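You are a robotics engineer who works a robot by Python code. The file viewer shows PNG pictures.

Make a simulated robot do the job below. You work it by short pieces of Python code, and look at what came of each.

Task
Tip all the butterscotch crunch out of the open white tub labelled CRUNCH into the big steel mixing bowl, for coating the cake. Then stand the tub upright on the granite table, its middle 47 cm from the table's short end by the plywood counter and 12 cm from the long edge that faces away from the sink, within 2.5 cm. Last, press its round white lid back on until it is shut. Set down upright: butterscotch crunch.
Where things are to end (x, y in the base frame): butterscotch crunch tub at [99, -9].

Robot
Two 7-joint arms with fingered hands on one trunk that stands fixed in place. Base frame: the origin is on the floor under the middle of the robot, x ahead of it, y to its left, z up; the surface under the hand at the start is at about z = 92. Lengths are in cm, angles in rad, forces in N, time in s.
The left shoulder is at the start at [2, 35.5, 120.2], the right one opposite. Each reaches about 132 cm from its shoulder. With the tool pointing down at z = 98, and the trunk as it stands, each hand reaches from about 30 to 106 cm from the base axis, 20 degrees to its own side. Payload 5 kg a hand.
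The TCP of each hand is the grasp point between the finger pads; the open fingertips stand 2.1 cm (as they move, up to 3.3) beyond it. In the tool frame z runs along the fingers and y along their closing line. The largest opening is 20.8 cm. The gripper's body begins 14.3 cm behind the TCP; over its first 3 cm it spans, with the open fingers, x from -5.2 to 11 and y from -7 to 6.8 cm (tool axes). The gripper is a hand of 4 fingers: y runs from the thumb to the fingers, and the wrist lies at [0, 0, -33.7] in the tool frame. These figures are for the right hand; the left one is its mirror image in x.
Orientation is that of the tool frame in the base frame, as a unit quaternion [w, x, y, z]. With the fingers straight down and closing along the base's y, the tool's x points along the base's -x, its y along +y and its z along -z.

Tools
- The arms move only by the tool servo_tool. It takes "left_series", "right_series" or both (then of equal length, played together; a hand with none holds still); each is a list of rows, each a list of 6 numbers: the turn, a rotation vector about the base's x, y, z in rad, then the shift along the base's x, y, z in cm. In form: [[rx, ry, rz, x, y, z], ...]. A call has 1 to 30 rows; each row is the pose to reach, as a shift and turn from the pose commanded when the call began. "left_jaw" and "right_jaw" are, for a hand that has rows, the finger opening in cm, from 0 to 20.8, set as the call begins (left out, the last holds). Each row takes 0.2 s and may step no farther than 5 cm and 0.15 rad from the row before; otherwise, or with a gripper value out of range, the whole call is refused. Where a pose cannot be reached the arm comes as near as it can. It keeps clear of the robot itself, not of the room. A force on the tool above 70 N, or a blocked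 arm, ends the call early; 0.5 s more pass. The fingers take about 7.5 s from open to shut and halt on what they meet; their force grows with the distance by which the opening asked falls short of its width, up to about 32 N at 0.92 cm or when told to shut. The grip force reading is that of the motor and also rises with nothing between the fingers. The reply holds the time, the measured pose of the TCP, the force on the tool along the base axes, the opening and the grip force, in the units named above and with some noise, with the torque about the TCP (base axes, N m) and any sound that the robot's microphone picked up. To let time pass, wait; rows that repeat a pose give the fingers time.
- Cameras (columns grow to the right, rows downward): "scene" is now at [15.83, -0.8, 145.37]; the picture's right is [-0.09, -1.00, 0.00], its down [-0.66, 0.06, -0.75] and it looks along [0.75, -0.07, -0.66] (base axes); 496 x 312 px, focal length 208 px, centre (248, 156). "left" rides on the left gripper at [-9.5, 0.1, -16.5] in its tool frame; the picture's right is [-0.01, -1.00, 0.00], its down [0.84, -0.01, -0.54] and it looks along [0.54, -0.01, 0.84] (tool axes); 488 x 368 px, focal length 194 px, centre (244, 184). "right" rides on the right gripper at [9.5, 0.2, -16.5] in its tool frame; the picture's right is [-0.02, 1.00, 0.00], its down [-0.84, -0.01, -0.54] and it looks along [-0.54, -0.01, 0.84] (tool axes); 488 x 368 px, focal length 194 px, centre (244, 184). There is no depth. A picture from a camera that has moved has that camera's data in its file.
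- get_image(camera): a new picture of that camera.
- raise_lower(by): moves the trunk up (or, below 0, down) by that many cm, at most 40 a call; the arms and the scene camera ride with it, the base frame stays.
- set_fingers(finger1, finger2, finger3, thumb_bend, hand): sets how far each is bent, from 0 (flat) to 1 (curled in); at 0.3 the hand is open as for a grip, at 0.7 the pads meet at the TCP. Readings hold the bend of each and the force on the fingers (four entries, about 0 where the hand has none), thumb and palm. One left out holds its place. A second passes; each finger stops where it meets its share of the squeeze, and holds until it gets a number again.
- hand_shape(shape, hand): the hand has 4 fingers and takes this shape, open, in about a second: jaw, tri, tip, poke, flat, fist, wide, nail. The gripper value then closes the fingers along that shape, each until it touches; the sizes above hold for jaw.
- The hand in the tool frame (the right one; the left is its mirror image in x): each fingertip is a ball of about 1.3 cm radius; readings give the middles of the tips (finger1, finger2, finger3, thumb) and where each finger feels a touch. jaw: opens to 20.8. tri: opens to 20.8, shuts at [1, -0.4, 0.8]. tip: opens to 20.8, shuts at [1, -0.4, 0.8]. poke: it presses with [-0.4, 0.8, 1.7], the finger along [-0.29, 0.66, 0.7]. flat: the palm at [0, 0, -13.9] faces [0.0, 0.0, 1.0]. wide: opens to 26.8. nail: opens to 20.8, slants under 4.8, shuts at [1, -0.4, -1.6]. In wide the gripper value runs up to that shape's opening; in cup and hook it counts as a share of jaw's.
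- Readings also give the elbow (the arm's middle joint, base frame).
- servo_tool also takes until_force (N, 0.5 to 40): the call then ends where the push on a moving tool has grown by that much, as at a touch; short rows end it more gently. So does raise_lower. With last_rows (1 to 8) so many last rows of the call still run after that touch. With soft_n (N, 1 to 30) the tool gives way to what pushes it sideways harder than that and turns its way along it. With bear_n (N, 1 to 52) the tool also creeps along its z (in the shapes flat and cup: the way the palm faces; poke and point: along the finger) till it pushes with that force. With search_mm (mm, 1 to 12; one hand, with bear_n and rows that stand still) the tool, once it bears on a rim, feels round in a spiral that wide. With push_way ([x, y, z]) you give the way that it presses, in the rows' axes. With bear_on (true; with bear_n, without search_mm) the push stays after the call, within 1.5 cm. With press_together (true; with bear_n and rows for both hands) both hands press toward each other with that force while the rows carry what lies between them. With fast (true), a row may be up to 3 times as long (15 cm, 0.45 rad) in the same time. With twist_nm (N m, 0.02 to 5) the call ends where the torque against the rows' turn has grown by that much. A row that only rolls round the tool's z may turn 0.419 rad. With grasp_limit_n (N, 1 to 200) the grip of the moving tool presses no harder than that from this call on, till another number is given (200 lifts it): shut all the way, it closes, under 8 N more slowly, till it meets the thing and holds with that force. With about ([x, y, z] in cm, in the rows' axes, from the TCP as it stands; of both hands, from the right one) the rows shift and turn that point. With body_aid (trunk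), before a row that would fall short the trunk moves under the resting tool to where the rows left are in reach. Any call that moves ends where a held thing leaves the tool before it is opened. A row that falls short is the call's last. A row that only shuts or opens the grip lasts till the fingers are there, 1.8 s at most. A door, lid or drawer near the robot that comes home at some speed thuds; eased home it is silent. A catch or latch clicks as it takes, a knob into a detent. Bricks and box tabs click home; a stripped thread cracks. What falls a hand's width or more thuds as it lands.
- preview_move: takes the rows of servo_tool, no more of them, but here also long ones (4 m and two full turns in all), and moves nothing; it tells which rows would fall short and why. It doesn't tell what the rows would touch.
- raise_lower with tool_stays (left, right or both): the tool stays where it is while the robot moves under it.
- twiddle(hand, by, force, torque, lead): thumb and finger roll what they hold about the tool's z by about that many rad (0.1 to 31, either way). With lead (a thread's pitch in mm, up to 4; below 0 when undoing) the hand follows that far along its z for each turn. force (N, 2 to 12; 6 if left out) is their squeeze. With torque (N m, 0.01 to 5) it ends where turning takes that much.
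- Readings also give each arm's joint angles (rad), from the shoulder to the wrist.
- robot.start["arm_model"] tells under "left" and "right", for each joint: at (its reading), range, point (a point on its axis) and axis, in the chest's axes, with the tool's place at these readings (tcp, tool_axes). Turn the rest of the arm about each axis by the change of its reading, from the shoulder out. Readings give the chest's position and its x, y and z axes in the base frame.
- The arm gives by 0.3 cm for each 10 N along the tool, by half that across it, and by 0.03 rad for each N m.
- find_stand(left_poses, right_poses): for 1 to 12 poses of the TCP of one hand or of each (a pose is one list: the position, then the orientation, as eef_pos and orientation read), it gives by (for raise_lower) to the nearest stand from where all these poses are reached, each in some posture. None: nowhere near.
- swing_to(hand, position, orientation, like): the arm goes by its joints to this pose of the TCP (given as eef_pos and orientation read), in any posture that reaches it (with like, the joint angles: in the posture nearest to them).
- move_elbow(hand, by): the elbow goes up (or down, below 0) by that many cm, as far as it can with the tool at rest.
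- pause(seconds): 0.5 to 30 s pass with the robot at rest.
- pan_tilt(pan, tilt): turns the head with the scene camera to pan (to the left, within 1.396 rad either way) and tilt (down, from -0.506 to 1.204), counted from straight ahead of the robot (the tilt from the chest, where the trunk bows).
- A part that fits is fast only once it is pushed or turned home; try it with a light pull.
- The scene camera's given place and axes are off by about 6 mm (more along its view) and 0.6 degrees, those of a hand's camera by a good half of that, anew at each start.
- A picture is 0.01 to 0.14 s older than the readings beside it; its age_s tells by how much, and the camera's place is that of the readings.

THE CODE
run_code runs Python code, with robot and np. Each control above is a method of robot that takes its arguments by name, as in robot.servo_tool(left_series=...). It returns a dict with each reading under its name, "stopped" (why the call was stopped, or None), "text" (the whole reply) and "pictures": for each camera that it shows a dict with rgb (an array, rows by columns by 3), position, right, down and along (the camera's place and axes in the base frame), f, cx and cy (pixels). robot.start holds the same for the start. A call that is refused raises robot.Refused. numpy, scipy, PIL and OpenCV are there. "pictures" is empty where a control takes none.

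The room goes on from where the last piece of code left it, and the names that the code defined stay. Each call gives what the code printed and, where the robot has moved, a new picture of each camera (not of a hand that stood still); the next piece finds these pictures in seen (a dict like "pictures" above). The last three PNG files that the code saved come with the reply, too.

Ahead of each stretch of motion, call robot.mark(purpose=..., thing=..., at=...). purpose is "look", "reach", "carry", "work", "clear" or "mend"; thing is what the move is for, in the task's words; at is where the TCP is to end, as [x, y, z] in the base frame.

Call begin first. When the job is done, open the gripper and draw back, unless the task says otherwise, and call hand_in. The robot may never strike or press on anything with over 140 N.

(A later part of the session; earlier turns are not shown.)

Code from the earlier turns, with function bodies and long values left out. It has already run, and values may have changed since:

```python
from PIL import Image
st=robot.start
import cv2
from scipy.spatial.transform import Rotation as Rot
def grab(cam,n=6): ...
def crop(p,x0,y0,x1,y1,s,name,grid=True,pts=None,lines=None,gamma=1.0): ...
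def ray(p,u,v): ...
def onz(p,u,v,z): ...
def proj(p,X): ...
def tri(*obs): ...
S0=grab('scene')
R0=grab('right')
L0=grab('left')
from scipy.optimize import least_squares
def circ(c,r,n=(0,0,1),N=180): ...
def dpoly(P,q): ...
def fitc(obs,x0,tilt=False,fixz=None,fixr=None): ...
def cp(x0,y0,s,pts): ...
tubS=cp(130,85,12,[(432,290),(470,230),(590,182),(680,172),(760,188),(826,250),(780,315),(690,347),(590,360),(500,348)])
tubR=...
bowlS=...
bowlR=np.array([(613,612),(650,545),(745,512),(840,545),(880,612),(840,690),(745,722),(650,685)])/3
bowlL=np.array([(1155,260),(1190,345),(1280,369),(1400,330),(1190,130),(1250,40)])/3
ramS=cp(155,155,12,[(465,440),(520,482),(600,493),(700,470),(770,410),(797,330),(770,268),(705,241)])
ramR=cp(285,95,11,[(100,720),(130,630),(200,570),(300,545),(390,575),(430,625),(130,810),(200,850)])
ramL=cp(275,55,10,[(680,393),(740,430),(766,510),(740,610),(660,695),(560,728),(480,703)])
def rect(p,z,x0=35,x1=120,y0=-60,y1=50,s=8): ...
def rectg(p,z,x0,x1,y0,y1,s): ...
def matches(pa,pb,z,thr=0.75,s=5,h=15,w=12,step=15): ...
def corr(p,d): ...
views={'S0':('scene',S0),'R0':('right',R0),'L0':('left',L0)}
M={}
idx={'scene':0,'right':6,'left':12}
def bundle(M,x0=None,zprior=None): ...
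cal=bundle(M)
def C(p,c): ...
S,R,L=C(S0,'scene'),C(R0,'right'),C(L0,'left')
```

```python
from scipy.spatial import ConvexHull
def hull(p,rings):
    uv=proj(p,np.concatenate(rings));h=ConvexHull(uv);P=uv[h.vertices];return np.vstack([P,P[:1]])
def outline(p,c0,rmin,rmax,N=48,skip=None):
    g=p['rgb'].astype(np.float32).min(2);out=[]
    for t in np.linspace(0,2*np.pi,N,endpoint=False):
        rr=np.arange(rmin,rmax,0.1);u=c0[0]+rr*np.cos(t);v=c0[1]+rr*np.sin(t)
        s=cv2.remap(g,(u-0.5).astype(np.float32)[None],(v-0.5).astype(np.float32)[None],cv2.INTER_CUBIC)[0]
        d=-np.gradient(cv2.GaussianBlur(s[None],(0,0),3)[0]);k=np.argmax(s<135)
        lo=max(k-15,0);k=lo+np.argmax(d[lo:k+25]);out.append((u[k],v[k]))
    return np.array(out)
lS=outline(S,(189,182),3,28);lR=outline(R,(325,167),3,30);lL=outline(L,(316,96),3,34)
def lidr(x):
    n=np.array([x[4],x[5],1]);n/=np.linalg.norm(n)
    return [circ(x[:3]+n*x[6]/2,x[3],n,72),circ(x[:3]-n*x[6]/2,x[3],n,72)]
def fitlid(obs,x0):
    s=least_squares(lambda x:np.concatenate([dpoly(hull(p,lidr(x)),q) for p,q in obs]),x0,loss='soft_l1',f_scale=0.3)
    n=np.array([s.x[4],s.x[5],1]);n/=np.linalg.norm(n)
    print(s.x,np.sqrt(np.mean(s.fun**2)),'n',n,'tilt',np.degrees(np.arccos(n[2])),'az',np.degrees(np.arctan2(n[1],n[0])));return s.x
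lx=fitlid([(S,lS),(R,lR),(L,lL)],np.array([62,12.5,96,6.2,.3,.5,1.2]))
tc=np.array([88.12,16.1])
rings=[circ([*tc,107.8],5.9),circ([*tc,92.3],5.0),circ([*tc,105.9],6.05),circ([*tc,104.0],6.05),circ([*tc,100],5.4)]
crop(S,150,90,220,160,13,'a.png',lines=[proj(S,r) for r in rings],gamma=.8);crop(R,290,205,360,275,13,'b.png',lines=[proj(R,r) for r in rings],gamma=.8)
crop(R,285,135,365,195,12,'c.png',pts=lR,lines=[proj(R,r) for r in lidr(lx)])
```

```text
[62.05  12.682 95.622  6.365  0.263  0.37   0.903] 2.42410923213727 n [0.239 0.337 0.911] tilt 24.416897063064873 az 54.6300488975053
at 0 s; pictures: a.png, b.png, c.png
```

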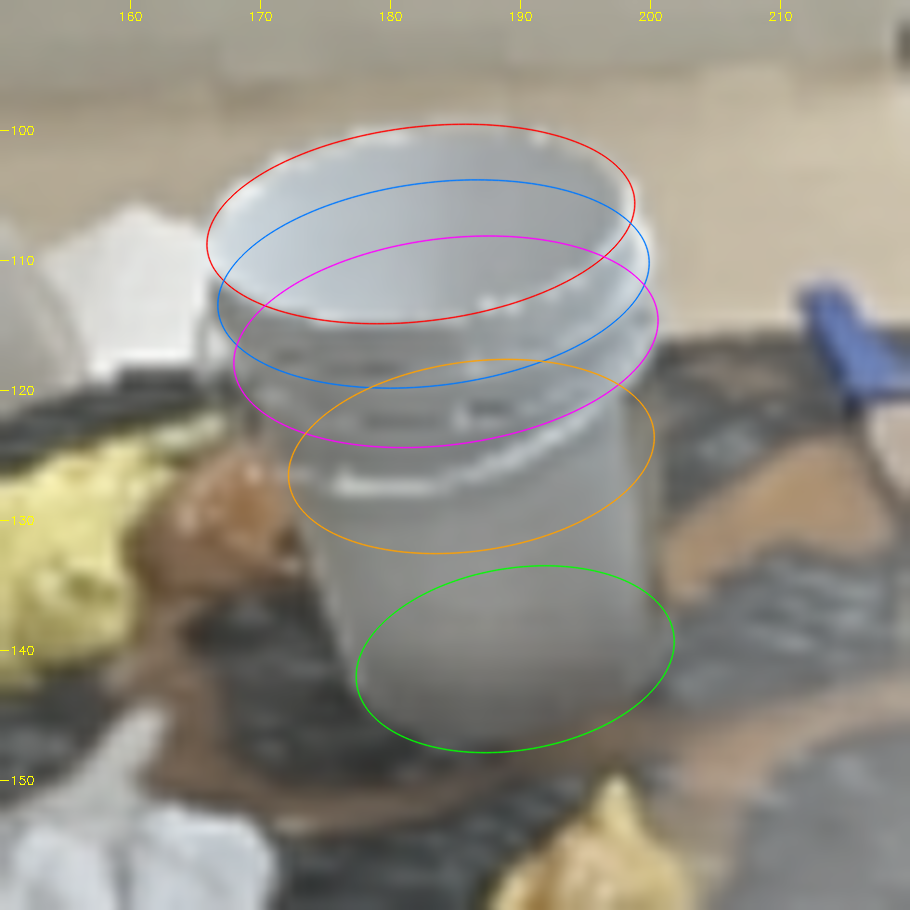

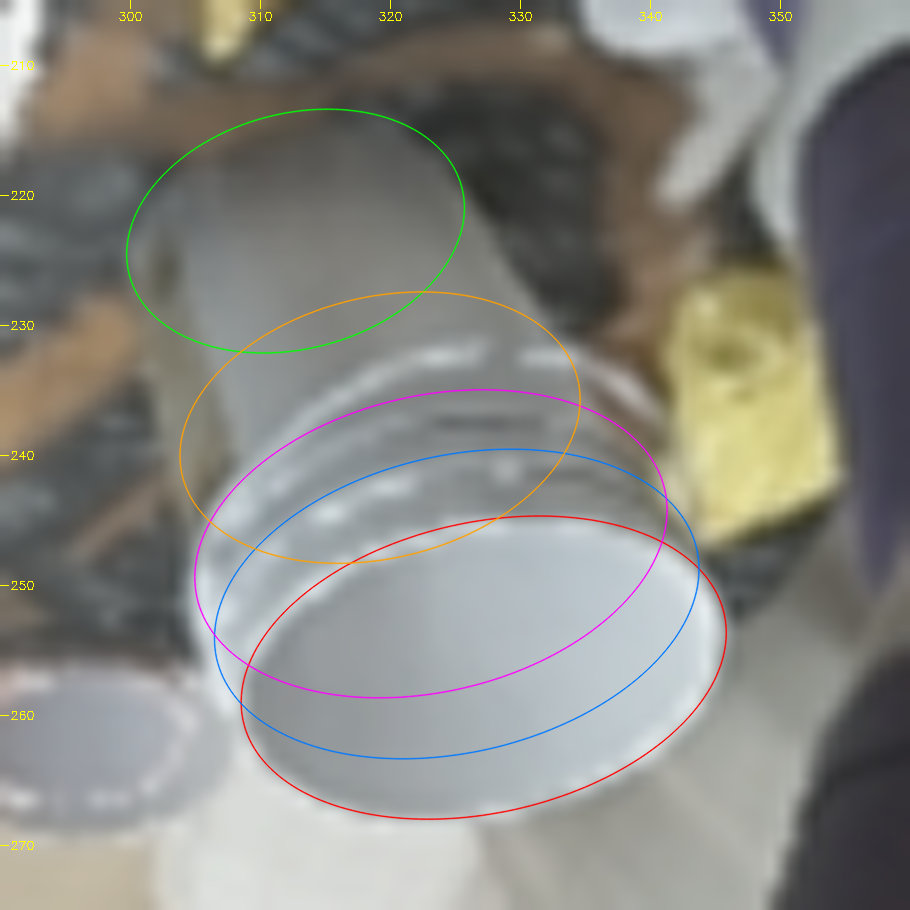

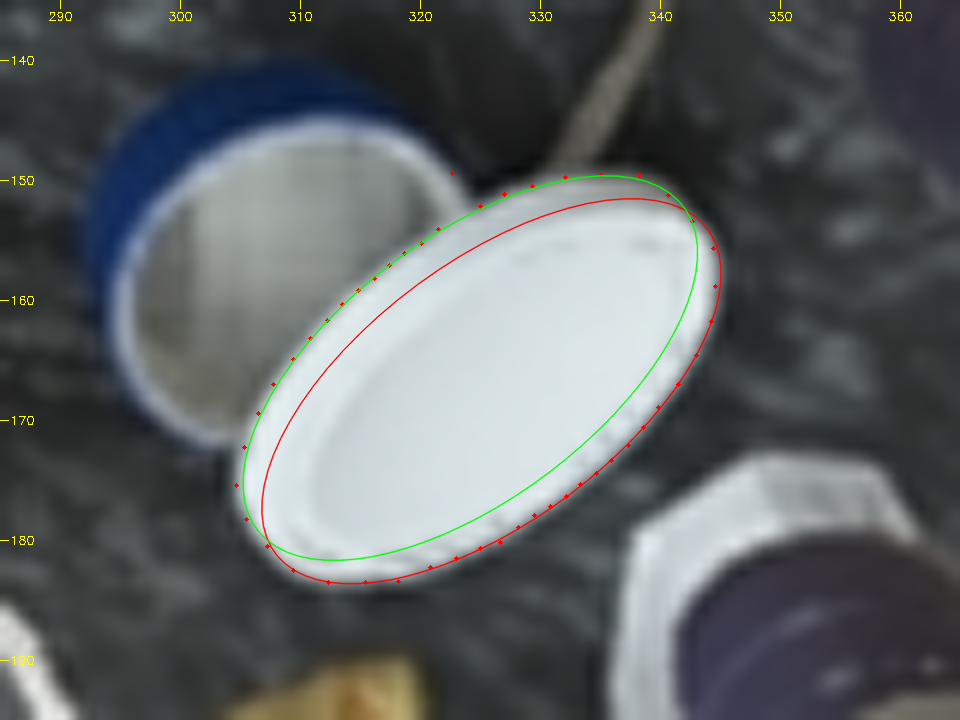

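```python
def Q2R(q): return Rot.from_quat([q[1],q[2],q[3],q[0]])
def R2Q(R): q=R.as_quat();return [q[3],q[0],q[1],q[2]]
Rr=Q2R(st['right_orientation']);pr=np.array(st['right_eef_pos'])
for nm,a,b in [('mid',(250,42.7),(432.5,168)),('dist',(234.7,91),(398,137)),('thumb dist',(403.5,82),(95,140.5)),('f3 dist',(375.5,68),(123.5,202.5))]:
    X,e=tri((S,*a),(R,*b));print(nm,Rr.inv().apply(X-pr),e)
crop(S,130,110,230,195,11,'a.png');crop(L,220,0,370,100,7,'b.png')
AM=st['arm_model']
def fk(hand,q,chest=np.array([0.13,0.09,120.28])):
    m=AM[hand];Rm=np.eye(3);t=np.zeros(3);pts=[];axs=[]
    for i in range(7):
        p=np.array(m['point'][i]);a=np.array(m['axis'][i]);a/=np.linalg.norm(a)
        pts.append(Rm@p+t+chest);axs.append(Rm@a)
        Ri=cv2.Rodrigues(a*(q[i]-m['at'][i]))[0]
        t=t+Rm@(p-Ri@p);Rm=Rm@Ri
    return Rm@np.array(m['tcp'])+t+chest,Rm@np.array(m['tool_axes']).T,np.array(pts)
def ik(hand,p,Rt,q0,w=0.05):
    rg=np.array(AM[hand]['range']);Rt=Rt.as_matrix()
    q0=np.clip(q0,rg[:,0]+1e-3,rg[:,1]-1e-3)
    def f(q):
        P,Rm,_=fk(hand,q);return np.concatenate([P-p,30*Rot.from_matrix(Rm@Rt.T).as_rotvec(),w*(q-q0)])
    s=least_squares(f,q0,bounds=(rg[:,0],rg[:,1]));return s.x,np.linalg.norm(s.fun[:6])
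def HR(head,pitch,roll=0):
    # tool z along heading, pitched down; tool y to the left; roll about tool z
    B=Rot.from_matrix(np.array([[0,0,1],[0,1,0],[-1,0,0.]]))
    return Rot.from_euler('z',head,degrees=True)*Rot.from_euler('y',pitch,degrees=True)*B*Rot.from_euler('z',roll,degrees=True)
print(fk('left',st['left_joint angles'])[0])
for h in(0,-15,-30):
    q,e=ik('left',np.array([88.5,16,98]),HR(h,22),np.array(st['left_joint angles']));print(h,q,e,fk('left',q)[2][3])
```

```text
mid [ 4.723  9.533 -8.035] [array([1.2, 1.9]), array([4.6, 2.5])]
dist [ 4.554 11.223 -2.955] [array([1.1, 1.1]), array([2.3, 1.3])]
thumb dist [  4.846 -10.502  -3.309] [array([ 0.1, -0. ]), array([0.2, 0.1])]
f3 dist [ -0.777 -10.426  -3.22 ] [array([ 0.7, -0. ]), array([1.1, 0.4])]
[ 59.807  31.663 135.201]
0 [ 1.648  0.576 -1.864  2.    -2.844  1.34   0.185] 0.0003348646133955948 [ 46.748  60.405 122.66 ]
-15 [ 1.321  0.755 -1.465  2.027 -2.862  1.053 -0.264] 0.35890777934533197 [ 40.644  67.851 110.868]
-30 [ 1.324  0.865 -1.464  1.977 -2.699  0.677 -0.502] 0.0004513137101640494 [ 37.016  71.998 111.889]
at 0 s; pictures: a.png, b.png
```

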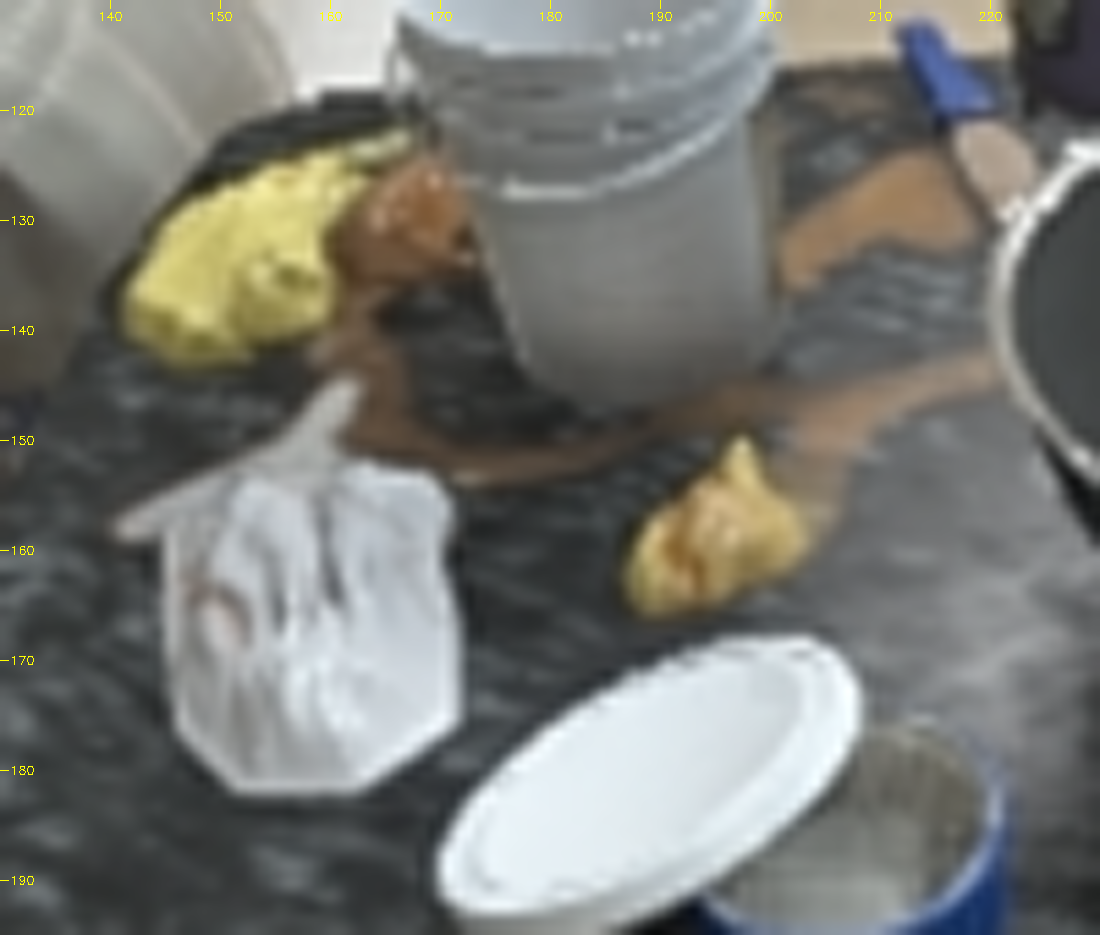

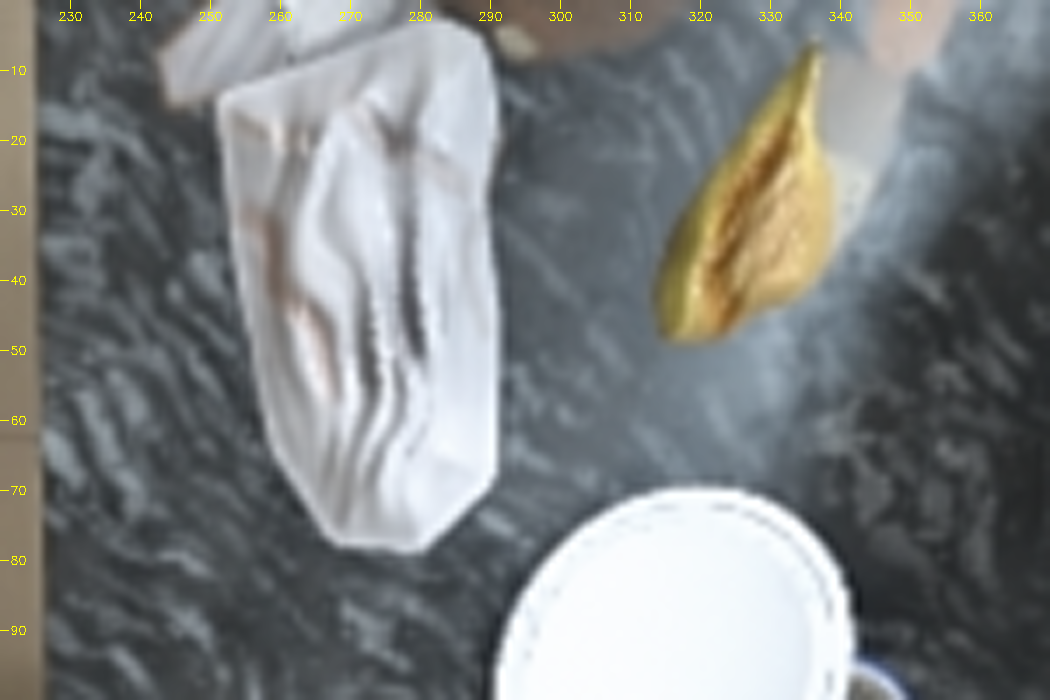

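```python
ZT=92.3;BOWL=np.array([72.15,-10.3]);TUB=np.array([88.15,16.1]);TH=15.5
def handpts(w,hand='left'):
    P=[];sx=-1 if hand=='left' else 1
    for x in(-2.9,2.9):
        for s in(-1,1):
            y=w/2+1.3
            ch=np.array([[x,s*y,1.8,1.4],[x,s*(y-0.2),-2.6,2.0],[x,s*(y*.6+2.8),-8,2.6],[x,s*4.5,-15,2.8]])
            for a,b in zip(ch[:-1],ch[1:]):
                for t in np.linspace(0,1,4):P.append(a+(b-a)*t)
    for x in np.linspace(-4.6,4.6,4):
        for y in np.linspace(-6.4,6.4,5):
            for z in(-15,-18,-21):P.append([x,y,z,1.2])
    for x in(6,8.5,11):
        for y in(-2.5,0,2.5):
            for z in(-15,-17.5,-20):P.append([sx*x,y,z,1.2])
    for z in(-24,-28,-33.7):P.append([0,0,z,6])
    return np.array(P)
tubp=np.concatenate([circ([0,0,z],r,N=36) for z,r in[(0,5),(3,5.15),(6,5.3),(9,5.5),(10.5,6.7),(12.5,6.7),(14,6.1),(15.5,5.95)]])
tubp=np.c_[tubp,np.zeros(len(tubp))]
prof=np.array([[0,ZT+.3],[5.6,ZT+.3],[9,ZT+3],[11.3,ZT+7],[12.3,104.4],[12.9,104.6]])
def bowlclear(P,p,Rt):
    W=Rt.apply(P[:,:3])+p;rz=np.c_[np.linalg.norm(W[:,:2]-BOWL,axis=1),W[:,2]]
    d=np.full(len(W),99.)
    for a,b in zip(prof[:-1],prof[1:]):
        t=np.clip((rz-a)@(b-a)/((b-a)@(b-a)),0,1);d=np.minimum(d,np.linalg.norm(a+t[:,None]*(b-a)-rz,axis=1))
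    return (d-P[:,3]).min()
def rows_from(p0,R0_,poses): return [[*(Rt*R0_.inv()).as_rotvec(),*(np.array(p)-p0)] for p,Rt in poses]
PHI=22;HG=-20
Rg=HR(HG,PHI);pg=np.array([*TUB,98.4])+Rg.apply([0,0,0.3])
def setgrasp(pg,Rg,base):
    global tub_o,tub_R
    tub_o=Rg.inv().apply(np.array(base)-pg);tub_R=Rg.inv()
setgrasp(pg,Rg,[*TUB,ZT])
def pourpose(h,psi,th,back=5,margin=1.8,zmin=103):
    Rt=HR(h,psi,th);a=(Rt*tub_R).apply([0,0,1]);d=np.array([a[0],a[1],0]);d/=np.linalg.norm(d)
    dn=np.array([0,0,-1.])+a*a[2];dn/=np.linalg.norm(dn)
    lip=Rt.apply(tub_o)+a*TH+dn*5.9
    allp=np.vstack([handpts(10.6),np.c_[tub_R.apply(tubp[:,:3])+tub_o,tubp[:,3]]])
    z=130
    while z>zmin and bowlclear(allp,np.array([*BOWL,z-.25])-d*back-lip,Rt)>margin: z-=.25
    return np.array([*BOWL,z])-d*back-lip,Rt,z,np.degrees(np.arccos(a[2])),np.degrees(np.arctan2(d[1],d[0]))
pl0=np.array(st['left_eef_pos']);Rl0=Q2R(st['left_orientation'])
Rp=HR(-62,PHI);pp=np.array([98.7,-9,ZT])-Rp.apply(tub_o)
print('place clear',bowlclear(handpts(15),pp,Rp))
for hp,sg in[(-20,1),(-35,1),(-50,1),(-60,-1)]:
    seq=[(pg-Rg.apply([0,0,14])+[0,0,3],Rg),(pg,Rg),(pg+[0,0,13],Rg)]
    print('---',hp,sg)
    for th,psi in[(45,18),(75,14),(95,12),(110,10),(125,8),(140,7),(155,6)]:
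        p,Rt,z,tilt,dd=pourpose(hp,psi,sg*th);seq.append((p,Rt));print(th,p,'lipz',z,'tilt',round(tilt),'dir',round(dd))
    seq+=[seq[5],(pp+[0,0,15],Rp),(pp,Rp)]
    print(robot.preview_move(left_series=rows_from(pl0,Rl0,seq))['text'])
```

```text
place clear 1.367342452174181
--- -20 1
45 [ 81.008   2.734 114.931] lipz 118.0 tilt 42 dir -123
75 [ 82.332   1.911 113.72 ] lipz 111.25 tilt 71 dir -129
95 [ 82.156   0.206 114.849] lipz 109.0 tilt 90 dir -133
110 [ 81.519  -1.606 115.239] lipz 107.25 tilt 104 dir -136
125 [ 80.496  -3.72  115.112] lipz 105.5 tilt 118 dir -140
140 [ 79.332  -6.016 115.597] lipz 105.0 tilt 131 dir -148
155 [ 78.038  -8.316 116.773] lipz 105.75 tilt 143 dir -160
left hand would fall short: row 7, 8, 9 (row 7: joint 5 at its end (1 is at the shoulder); short by 0.6 cm and 0.07 rad; another posture of the arm reaches the last pose; with body_aid the robot looks for a place from which the rows are in reach)
left fingertips at the last pose, as now bent (base frame): [[109.9, -5.4, 100.6], [108.9, -3.4, 95.3], [88.3, -14.4, 95.2], [89.3, -16.3, 100.6]]
--- -35 1
45 [ 84.08   -0.003 114.931] lipz 118.0 tilt 42 dir -138
75 [ 85.146  -1.14  113.72 ] lipz 111.25 tilt 71 dir -144
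95 [ 84.534  -2.742 114.849] lipz 109.0 tilt 90 dir -148
110 [ 83.45   -4.327 115.239] lipz 107.25 tilt 104 dir -151
125 [ 81.915  -6.104 115.112] lipz 105.5 tilt 118 dir -155
140 [ 80.196  -8.02  115.597] lipz 105.0 tilt 131 dir -163
155 [ 78.351  -9.908 116.773] lipz 105.75 tilt 143 dir -175
left hand would fall short: row 9, 10, 11 (row 9: joint 5, 7 at its end (1 is at the shoulder); short by 2.8 cm and 0.332 rad; another posture of the arm reaches the last pose; with body_aid the robot looks for a place from which the rows are in reach)
left fingertips at the last pose, as now bent (base frame): [[109.9, -5.4, 100.6], [108.9, -3.4, 95.3], [88.3, -14.4, 95.2], [89.3, -16.3, 100.6]]
--- -50 1
45 [ 86.339  -3.442 114.931] lipz 118.0 tilt 42 dir -153
75 [ 87.074  -4.816 113.72 ] lipz 111.25 tilt 71 dir -159
95 [ 86.068  -6.205 114.849] lipz 109.0 tilt 90 dir -163
110 [ 84.611  -7.455 115.239] lipz 107.25 tilt 104 dir -166
125 [ 82.668  -8.774 115.112] lipz 105.5 tilt 118 dir -170
140 [ 80.512 -10.181 115.597] lipz 105.0 tilt 131 dir -178
155 [ 78.241 -11.526 116.773] lipz 105.75 tilt 143 dir 170
left hand would fall short: row 9, 11 (row 9: the arm would meet the other arm; short by 2.2 cm and 5.061 rad; another posture of the arm reaches the last pose; with body_aid the robot looks for a place from which the rows are in reach)
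left fingertips at the last pose, as now bent (base frame): [[109.9, -5.4, 100.6], [108.9, -3.4, 95.3], [88.3, -14.4, 95.2], [89.3, -16.3, 100.6]]
--- -60 -1
45 [ 60.852 -21.287 114.931] lipz 118.0 tilt 42 dir 43
75 [ 61.893 -22.448 113.72 ] lipz 111.25 tilt 71 dir 49
95 [ 63.541 -21.978 114.849] lipz 109.0 tilt 90 dir 53
110 [ 65.215 -21.036 115.239] lipz 107.25 tilt 104 dir 56
125 [ 67.119 -19.662 115.112] lipz 105.5 tilt 118 dir 60
140 [ 69.178 -18.116 115.597] lipz 105.0 tilt 131 dir 68
155 [ 71.219 -16.443 116.773] lipz 105.75 tilt 143 dir 80
every row is in reach
left fingertips at the last pose, as now bent (base frame): [[109.9, -5.4, 100.6], [108.9, -3.4, 95.3], [88.3, -14.4, 95.2], [89.3, -16.3, 100.6]]
at 0 s; pictures: scene
```

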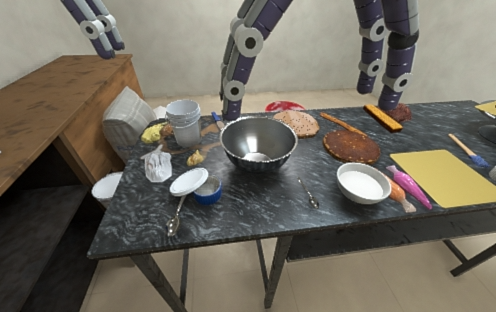

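```python
def ikz(hand,p,Rt,q0,ez):
    Rt=Rt.as_matrix()
    def f(q):
        P,Rm,pts=fk(hand,q);return np.concatenate([P-p,30*Rot.from_matrix(Rm@Rt.T).as_rotvec(),[0.3*(pts[3][2]-ez)],0.02*(q-q0)])
    s=least_squares(f,q0);return s.x,np.linalg.norm(s.fun[:6])
for ez in(120,135,145):
  for hp,sg in[(-30,1),(-42,1),(-70,-1)]:
    q=np.array([1.324,0.865,-1.464,1.977,-2.699,0.677,-0.502]);print('--- elbow',ez,hp,sg)
    q,e=ikz('left',pg,Rg,q,ez);print('grasp',q)
    for th,psi in[(45,18),(95,12),(125,8),(140,7),(155,6)]:
        p,Rt,z,tilt,dd=pourpose(hp,psi,sg*th);q,e=ikz('left',p,Rt,q,ez);print(th,q,round(e,2),fk('left',q)[2][3])
```

```text
--- elbow 120 -30 1
grasp [ 1.584  0.788 -1.784  2.024 -2.879  0.875 -0.075]
45 [ 1.553  0.634 -1.442  2.068 -2.639  0.995 -1.142] 0.0 [ 45.372  62.838 120.   ]
95 [ 1.561  0.595 -1.526  2.056 -2.847  0.964 -1.855] 0.0 [ 46.41   61.115 120.   ]
125 [ 1.565  0.535 -1.575  2.084 -2.989  1.031 -2.262] 0.0 [ 47.875  58.382 120.   ]
140 [ 1.565  0.495 -1.577  2.097 -3.015  1.082 -2.503] 0.0 [ 48.744  56.545 120.   ]
155 [ 1.564  0.453 -1.564  2.11  -3.026  1.136 -2.761] 0.0 [ 49.573  54.591 120.   ]
--- elbow 120 -42 1
grasp [ 1.584  0.788 -1.784  2.024 -2.879  0.875 -0.075]
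45 [ 1.553  0.655 -1.446  1.942 -2.442  0.694 -1.397] 0.0 [ 44.778  63.76  120.   ]
95 [ 1.561  0.624 -1.526  1.946 -2.72   0.635 -2.022] 0.0 [ 45.645  62.399 120.   ]
125 [ 1.565  0.591 -1.574  2.005 -2.934  0.692 -2.346] 0.0 [ 46.528  60.908 120.   ]
140 [ 1.565  0.566 -1.576  2.037 -2.975  0.745 -2.569] 0.0 [ 47.134  59.814 120.   ]
155 [ 1.564  0.54  -1.563  2.069 -2.992  0.802 -2.816] 0.0 [ 47.754  58.623 120.   ]
--- elbow 120 -70 -1
grasp [ 1.584  0.788 -1.784  2.024 -2.879  0.875 -0.075]
45 [ 1.554  0.523 -1.439  2.17  -2.29   0.598  0.036] 0.0 [ 48.13   57.862 120.   ]
95 [ 1.561  0.522 -1.526  2.125 -2.539  0.453  1.103] 0.0 [ 48.164  57.792 120.   ]
125 [ 1.565  0.558 -1.574  2.062 -2.692  0.313  1.745] 0.0 [ 47.338  59.431 120.   ]
140 [ 1.565  0.575 -1.576  2.022 -2.666  0.253  1.974] 0.0 [ 46.926  60.197 120.   ]
155 [ 1.564  0.591 -1.562  1.98  -2.553  0.2    2.122] 0.0 [ 46.522  60.92  120.   ]
--- elbow 135 -30 1
grasp [ 1.98   0.636 -2.285  2.024 -3.     0.802  0.4  ]
45 [ 1.938  0.605 -1.883  2.068 -2.695  0.838 -0.764] 0.0 [ 43.54   61.684 135.   ]
95 [ 1.931  0.543 -1.946  2.056 -2.919  0.875 -1.442] 0.0 [ 45.126  58.974 135.   ]
125 [ 1.92   0.472 -1.961  2.084 -3.03   0.986 -1.863] 0.0 [ 46.741  55.719 135.   ]
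140 [ 1.913  0.434 -1.945  2.097 -3.035  1.042 -2.116] 0.0 [ 47.51   53.916 135.   ]
155 [ 1.906  0.4   -1.914  2.11  -3.025  1.096 -2.386] 0.0 [ 48.154  52.229 135.   ]
--- elbow 135 -42 1
grasp [ 1.98   0.636 -2.285  2.024 -3.     0.802  0.4  ]
45 [ 1.945  0.619 -1.925  1.942 -2.656  0.498 -0.891] 0.0 [ 43.119  62.341 135.   ]
95 [ 1.938  0.565 -1.984  1.946 -3.015  0.539 -1.422] 0.0 [ 44.527  60.045 135.   ]
125 [ 1.931  0.521 -2.     2.005 -3.171  0.661 -1.798] 0.0 [ 45.604  58.072 135.   ]
140 [ 1.926  0.499 -1.986  2.037 -3.173  0.721 -2.057] 0.0 [ 46.132  57.019 135.   ]
155 [ 1.92   0.48  -1.955  2.069 -3.155  0.779 -2.337] 0.0 [ 46.572  56.089 135.   ]
--- elbow 135 -70 -1
grasp [ 1.98   0.636 -2.285  2.024 -3.     0.802  0.4  ]
45 [ 1.913  0.505 -1.812  2.17  -2.64   0.38   0.598] 0.0 [ 46.08   57.125 135.   ]
95 [ 1.916  0.476 -1.901  2.125 -3.168  0.348  1.954] 0.0 [ 46.675  55.865 134.999]
125 [ 1.924  0.493 -1.974  2.062 -3.619  0.319  2.898] 0.0 [ 46.279  56.714 135.   ]
140 [ 1.928  0.506 -1.992  2.022 -3.798  0.292  3.332] 0.0 [ 45.958  57.373 135.   ]
155 [ 1.931  0.524 -1.995  1.979 -3.979  0.263  3.775] 0.0 [ 45.54   58.196 135.   ]
--- elbow 145 -30 1
grasp [ 2.187  0.425 -2.588  2.024 -3.133  0.779  0.818]
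45 [ 2.181  0.503 -2.168  2.068 -2.794  0.742 -0.443] 0.0 [ 41.127  57.504 145.   ]
95 [ 2.163  0.427 -2.217  2.056 -3.005  0.83  -1.111] 0.0 [ 42.888  54.018 145.   ]
125 [ 2.146  0.353 -2.213  2.084 -3.074  0.962 -1.553] 0.0 [ 44.314  50.458 145.   ]
140 [ 2.139  0.32  -2.188  2.097 -3.061  1.018 -1.818] 0.0 [ 44.87   48.773 145.   ]
155 [ 2.132  0.294 -2.147  2.11  -3.035  1.068 -2.1  ] 0.0 [ 45.266  47.41  145.   ]
--- elbow 145 -42 1
grasp [ 2.187  0.425 -2.588  2.024 -3.133  0.779  0.818]
45 [ 2.187  0.504 -2.234  1.942 -2.995  0.417 -0.345] 0.0 [ 41.029  57.678 145.   ]
95 [ 2.17   0.437 -2.28   1.946 -3.293  0.542 -0.916] 0.0 [ 42.61   54.622 145.   ]
125 [ 2.159  0.39  -2.277  2.005 -3.349  0.692 -1.383] 0.0 [ 43.581  52.398 145.   ]
140 [ 2.153  0.373 -2.252  2.037 -3.32   0.749 -1.671] 0.0 [ 43.938  51.488 145.   ]
155 [ 2.148  0.362 -2.211  2.069 -3.278  0.798 -1.976] 0.0 [ 44.157  50.898 145.   ]
--- elbow 145 -70 -1
grasp [ 2.187  0.425 -2.588  2.024 -3.133  0.779  0.818]
45 [ 2.15   0.424 -2.059  2.17  -3.193  0.322  1.3  ] 0.0 [ 43.081  53.585 145.   ]
95 [ 2.146  0.374 -2.147  2.125 -3.658  0.419  2.608] 0.0 [ 44.     51.325 145.   ]
125 [ 2.151  0.37  -2.235  2.062 -3.975  0.481  3.426] 0.0 [ 44.     51.325 145.   ]
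140 [ 2.155  0.378 -2.262  2.022 -4.099  0.485  3.81 ] 0.0 [ 43.83  51.77 145.  ]
155 [ 2.159  0.394 -2.277  1.979 -4.217  0.48   4.19 ] 0.0 [ 43.516  52.559 145.   ]
at 0 s; pictures: none, as the robot has not moved
```

```python
# counter's top edge: a line seen by the scene and the left camera
for z in(92,96,100,104,108):
    print(z,onz(S,395/3,165/3,z),onz(S,0,570/3,z),onz(L,150/3,0,z),onz(L,303/3,395/3,z))
for phi in(15,18):
  Rg=HR(HG,phi);pg=np.array([*TUB,98.6])+Rg.apply([0,0,0.3]);setgrasp(pg,Rg,[*TUB,ZT])
  Rp=HR(-64,phi);pp=np.array([98.7,-9,ZT])-Rp.apply(tub_o)
  for hp in(-25,-35,-42):
   for pe in(10,14,18):
    seq=[(pg-Rg.apply([0,0,14])+[0,0,3],Rg),(pg,Rg),(pg+[0,0,13],Rg)];info=[]
    for th in(45,75,95,110,125,140,150,160):
        p,Rt,z,tilt,dd=pourpose(hp,pe,th);seq.append((p,Rt));info.append((round(tilt),z))
    seq+=[seq[5],(pp+[0,0,15],Rp),(pp,Rp)]
    print(phi,hp,pe,info[-4:],robot.preview_move(left_series=rows_from(pl0,Rl0,seq))['text'].split('\n')[0][:140])
```

```text
92 [214.331  79.121  92.   ] [66.344 73.281 92.   ] [76.998 77.238 92.   ] [46.669 75.394 92.   ]
96 [199.395  73.082  96.   ] [62.566 67.682 96.   ] [76.462 74.228 96.   ] [48.162 72.507 96.   ]
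100 [184.459  67.042 100.   ] [ 58.789  62.083 100.   ] [ 75.927  71.217 100.   ] [ 49.654  69.619 100.   ]
104 [169.523  61.003 104.   ] [ 55.012  56.484 104.   ] [ 75.391  68.207 104.   ] [ 51.147  66.732 104.   ]
108 [154.587  54.964 108.   ] [ 51.235  50.885 108.   ] [ 74.856  65.197 108.   ] [ 52.64   63.845 108.   ]
15 -25 10 [(120, 105.25), (133, 104.5), (141, 105.0), (148, 105.25)] left hand would fall short: row 1, 2, 3, 4, 5, 6, 7, 8, 9, 10, 11, 12 (row 1: joint 5 at its end (1 is at the shoulder); short by 0.9 cm and
15 -25 14 [(118, 105.5), (131, 103.75), (139, 103.75), (145, 104.0)] left hand would fall short: row 1, 2, 3, 11, 12 (row 1: joint 5 at its end (1 is at the shoulder); short by 0.9 cm and 0.035 rad; another po
15 -25 18 [(117, 105.75), (129, 104.0), (136, 103.0), (142, 103.0)] left hand would fall short: row 1, 2, 3, 11, 12 (row 1: joint 5 at its end (1 is at the shoulder); short by 0.9 cm and 0.035 rad; another po
15 -35 10 [(120, 105.25), (133, 104.5), (141, 105.0), (148, 105.25)] left hand would fall short: row 1, 2, 3, 10, 11, 12 (row 1: joint 5 at its end (1 is at the shoulder); short by 0.9 cm and 0.035 rad; anothe
15 -35 14 [(118, 105.5), (131, 103.75), (139, 103.75), (145, 104.0)] left hand would fall short: row 1, 2, 3, 10, 12 (row 1: joint 5 at its end (1 is at the shoulder); short by 0.9 cm and 0.035 rad; another po
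15 -35 18 [(117, 105.75), (129, 104.0), (136, 103.0), (142, 103.0)] left hand would fall short: row 1, 2, 3, 10, 12 (row 1: joint 5 at its end (1 is at the shoulder); short by 0.9 cm and 0.035 rad; another po
15 -42 10 [(120, 105.25), (133, 104.5), (141, 105.0), (148, 105.25)] left hand would fall short: row 1, 2, 3, 9, 12 (row 1: joint 5 at its end (1 is at the shoulder); short by 0.9 cm and 0.035 rad; another pos
15 -42 14 [(118, 105.5), (131, 103.75), (139, 103.75), (145, 104.0)] left hand would fall short: row 1, 2, 3, 9, 12 (row 1: joint 5 at its end (1 is at the shoulder); short by 0.9 cm and 0.035 rad; another pos
15 -42 18 [(117, 105.75), (129, 104.0), (136, 103.0), (142, 103.0)] left hand would fall short: row 1, 2, 3, 9, 12 (row 1: joint 5 at its end (1 is at the shoulder); short by 0.9 cm and 0.035 rad; another pos
18 -25 10 [(119, 105.5), (132, 104.25), (139, 104.75), (146, 105.25)] left hand would fall short: row 2, 4, 5, 6, 7, 8, 9, 10, 11, 12 (row 2: joint 5 at its end (1 is at the shoulder); short by 3.6 cm and 0.0 r
18 -25 14 [(117, 105.75), (129, 104.0), (136, 103.75), (142, 104.0)] left hand would fall short: row 2, 11, 12 (row 2: joint 5 at its end (1 is at the shoulder); short by 3.6 cm and 0.0 rad; another posture of
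18 -25 18 [(115, 106.0), (127, 104.25), (133, 103.0), (139, 103.0)] left hand would fall short: row 2, 11, 12 (row 2: joint 5 at its end (1 is at the shoulder); short by 3.6 cm and 0.0 rad; another posture of
18 -35 10 [(119, 105.5), (132, 104.25), (139, 104.75), (146, 105.25)] left hand would fall short: row 2, 9, 10, 11, 12 (row 2: joint 5 at its end (1 is at the shoulder); short by 3.6 cm and 0.0 rad; another pos
18 -35 14 [(117, 105.75), (129, 104.0), (136, 103.75), (142, 104.0)] left hand would fall short: row 2, 10, 12 (row 2: joint 5 at its end (1 is at the shoulder); short by 3.6 cm and 0.0 rad; another posture of
18 -35 18 [(115, 106.0), (127, 104.25), (133, 103.0), (139, 103.0)] left hand would fall short: row 2, 10, 12 (row 2: joint 5 at its end (1 is at the shoulder); short by 3.6 cm and 0.0 rad; another posture of
18 -42 10 [(119, 105.5), (132, 104.25), (139, 104.75), (146, 105.25)] left hand would fall short: row 2, 9, 12 (row 2: joint 5 at its end (1 is at the shoulder); short by 3.6 cm and 0.0 rad; another posture of 
18 -42 14 [(117, 105.75), (129, 104.0), (136, 103.75), (142, 104.0)] left hand would fall short: row 2, 9, 12 (row 2: joint 5 at its end (1 is at the shoulder); short by 3.6 cm and 0.0 rad; another posture of 
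18 -42 18 [(115, 106.0), (127, 104.25), (133, 103.0), (139, 103.0)] left hand would fall short: row 2 (row 2: joint 5 at its end (1 is at the shoulder); short by 3.6 cm and 0.0 rad; another posture of the arm
at 0 s; pictures: scene
```

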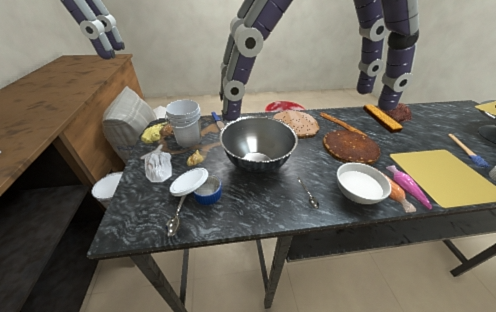

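```python
from scipy.interpolate import PchipInterpolator, CubicSpline
from scipy.spatial.transform import RotationSpline
cmd={'left':(pl0.copy(),Rl0),'right':(pr.copy(),Rr)}
def path(wps,v=3.6,w=0.12,n=None,ramp=3.0):
    P=np.array([p for p,_ in wps],float);Rs=Rot.concatenate([r for _,r in wps])
    d=[max(np.linalg.norm(P[i+1]-P[i])/v,(Rs[i+1]*Rs[i].inv()).magnitude()/w,1e-3) for i in range(len(P)-1)]
    s=np.r_[0,np.cumsum(d)];fp=PchipInterpolator(s,P);fr=RotationSpline(s,Rs)
    u=np.linspace(0,s[-1],400);PP=fp(u);RR=fr(u)
    c=np.r_[0,np.cumsum(np.maximum(np.linalg.norm(np.diff(PP,axis=0),axis=1)/v,(RR[1:]*RR[:-1].inv()).magnitude()/w)+1e-9)]
    if n is None: n=int(np.ceil(c[-1]+ramp-1))
    t=np.arange(n)+0.5;vel=np.minimum(1,np.minimum(t+.5,n-t+.5)/ramp);a=np.cumsum(vel)/vel.sum()
    ui=np.interp(a*c[-1],c,u)
    return [(fp(x),fr(x)) for x in ui]
def show(r,hand):
    print('t',r['time_s'],'stopped',r['stopped'])
    for k in('eef_pos','orientation','contact_force','moment','gripper_width','finger_force','finger forces','fingertips','joint angles','elbow'):
        print(' ',k,r.get(f'{hand}_{k}'))
    for l in r['text'].split('\n'):
        if not l.startswith(('left_','right_','time_s','chest axes','head pan','trunk travel')) or 'touch' in l or 'mean' in l: print('  |',l)
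    print('  err',np.array(r[f'{hand}_eef_pos'])-cmd[hand][0],(Q2R(r[f'{hand}_orientation'])*cmd[hand][1].inv()).as_rotvec())
def play(hand,poses,jaw=None,quiet=False,**kw):
    global last
    a={f'{hand}_series':rows_from(*cmd[hand],poses)}
    if jaw is not None:a[f'{hand}_jaw']=jaw
    r=robot.servo_tool(**a,**kw);last=r
    cmd[hand]=(np.array(poses[-1][0],float),poses[-1][1])
    if not quiet or r['stopped']: show(r,hand)
    if r['stopped']: cmd[hand]=(np.array(r[f'{hand}_eef_pos']),Q2R(r[f'{hand}_orientation']))
    return r
def prev(hand,poses): print(robot.preview_move(**{f'{hand}_series':rows_from(*cmd[hand],poses)})['text'].split('\n')[0])
# the bail: a tilted arc
bS=cp(130,85,12,[(425,400),(470,490),(555,508),(630,510),(720,478),(780,440),(835,380)]);bR=cp(280,190,10,[(610,475),(570,440),(510,424),(440,424),(360,458),(290,515),(252,590)])
print('bail',fitc([(S,bS),(R,bR)],[88.1,16.1,104.5,6.8,-.3,0],tilt=True))
PHI=23;HG=-24
Rg=HR(HG,PHI);pg=np.array([*TUB,98.0])+Rg.apply([0,0,0.3]);setgrasp(pg,Rg,[*TUB,ZT])
Rp=HR(-68,PHI);pp=np.array([98.7,-9,ZT])-Rp.apply(tub_o)
hd=np.array([np.cos(np.radians(HG)),np.sin(np.radians(HG)),0])
W1=(pg-hd*11+[0,0,14.5],HR(HG+3,43))
print('place clear',bowlclear(handpts(15),pp,Rp))
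RH=handpts(20.8,'right');RHw=Rr.apply(RH[:,:3])+pr
def armclear(p,Rt):
    A=np.vstack([handpts(10.6),np.c_[tub_R.apply(tubp[:,:3])+tub_o,tubp[:,3]]]);W=Rt.apply(A[:,:3])+p
    return (np.linalg.norm(W[:,None]-RHw[None],axis=2)-A[:,3:4]-RH[None,:,3]).min()
for hp in(-70,-80,-90):
    seq=[W1,(pg,Rg),(pg+[-3,-3,14],HR(-35,PHI))];print('---',hp)
    for th,psi in[(45,19),(75,15),(95,12),(110,10),(125,8),(140,7),(155,6)]:
        p,Rt,z,tilt,dd=pourpose(hp,psi,-th);seq.append((p,Rt));print(th,p,'lipz',z,'tilt',round(tilt),'dir',round(dd),'other hand',round(armclear(p,Rt),1))
    seq+=[(pp+[-10,0,16],HR(-70,20,-30)),(pp+[0,0,10],Rp),(pp,Rp)]
    prev('left',seq)
```

```text
bail (array([ 89.06,  16.81, 103.68,   6.84,  -0.17,   0.11]), 0.16)
place clear 1.8467500262559695
--- -70
45 [ 58.967 -19.391 114.826] lipz 118.25 tilt 42 dir 34 other hand 1.3
75 [ 59.757 -20.889 113.743] lipz 111.5 tilt 71 dir 40 other hand 3.5
95 [ 61.504 -20.776 115.061] lipz 109.25 tilt 90 dir 44 other hand 3.8
110 [ 63.32  -20.133 115.296] lipz 107.25 tilt 104 dir 47 other hand 5.9
125 [ 65.456 -19.094 115.262] lipz 105.5 tilt 118 dir 51 other hand 8.3
140 [ 67.792 -17.91  115.578] lipz 104.75 tilt 131 dir 59 other hand 10.3
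155 [ 70.15  -16.592 116.825] lipz 105.5 tilt 142 dir 71 other hand 10.2
every row is in reach
--- -80
45 [ 57.589 -16.964 114.826] lipz 118.25 tilt 42 dir 24 other hand 2.4
75 [ 58.107 -18.576 113.743] lipz 111.5 tilt 71 dir 30 other hand 3.4
95 [ 59.847 -18.768 115.061] lipz 109.25 tilt 90 dir 34 other hand 4.0
110 [ 61.747 -18.45  115.296] lipz 107.25 tilt 104 dir 37 other hand 7.2
125 [ 64.031 -17.798 115.262] lipz 105.5 tilt 118 dir 41 other hand 10.8
140 [ 66.537 -17.037 115.578] lipz 104.75 tilt 131 dir 49 other hand 12.4
155 [ 69.088 -16.149 116.825] lipz 105.5 tilt 142 dir 61 other hand 12.1
every row is in reach
--- -90
45 [ 56.653 -14.334 114.826] lipz 118.25 tilt 42 dir 14 other hand 4.8
75 [ 56.883 -16.011 113.743] lipz 111.5 tilt 71 dir 20 other hand 5.0
95 [ 58.563 -16.503 115.061] lipz 109.25 tilt 90 dir 24 other hand 6.0
110 [ 60.489 -16.52  115.296] lipz 107.25 tilt 104 dir 27 other hand 9.3
125 [ 62.852 -16.274 115.262] lipz 105.5 tilt 118 dir 31 other hand 12.8
140 [ 65.453 -15.96  115.578] lipz 104.75 tilt 131 dir 39 other hand 14.0
155 [ 68.119 -15.529 116.825] lipz 105.5 tilt 142 dir 51 other hand 14.0
every row is in reach
at 0 s; pictures: scene
```

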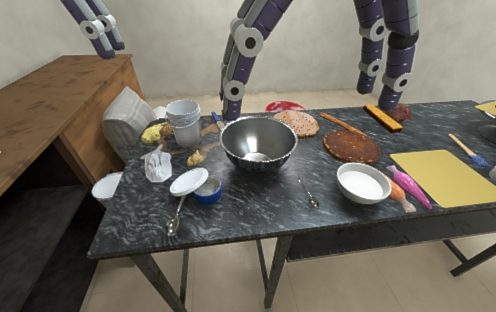

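```python
poses=path([cmd['left'],W1]);print(len(poses));prev('left',poses+path([W1,(pg,Rg)]))
robot.mark(purpose='reach',thing='butterscotch crunch tub',at=[float(x) for x in pg])
r=play('left',poses,jaw=17)
L1=grab('left');S1=grab('scene');R1=grab('right')
crop(L1,0,0,488,368,3,'a.png',lines=[proj(C(L1,'left'),x) for x in rings[:2]]);crop(S1,60,20,330,200,5,'b.png')
```

```text
11
every row is in reach
t 2.7 stopped None
  eef_pos [78.21, 20.37, 112.45]
  orientation [0.392, 0.169, 0.902, -0.069]
  contact_force [0.9, 0.4, 0.3]
  moment [0.0, -0.01, 0.0]
  gripper_width 16.74
  finger_force 0.2
  finger forces [0.1, 0.1, 0.0, 0.1, 0.1, 0.0]
  fingertips [[-2.97, 9.66, 0.76], [2.89, 9.74, 0.86], [2.98, -9.79, 0.81], [-2.84, -9.79, 0.76]]
  joint angles [2.005, 0.857, -1.754, 2.089, -1.929, 1.059, -0.55]
  elbow [35.0, 71.73, 134.74]
  | left joints allow a turn about the tool's z of: [2.618, -3.665]
  | chest position: [0.14, 0.08, 120.28]
  err [-0.143 -0.092  0.067] [ 0.008 -0.001 -0.   ]
at 3 s; pictures: scene, left, a.png, b.png
```

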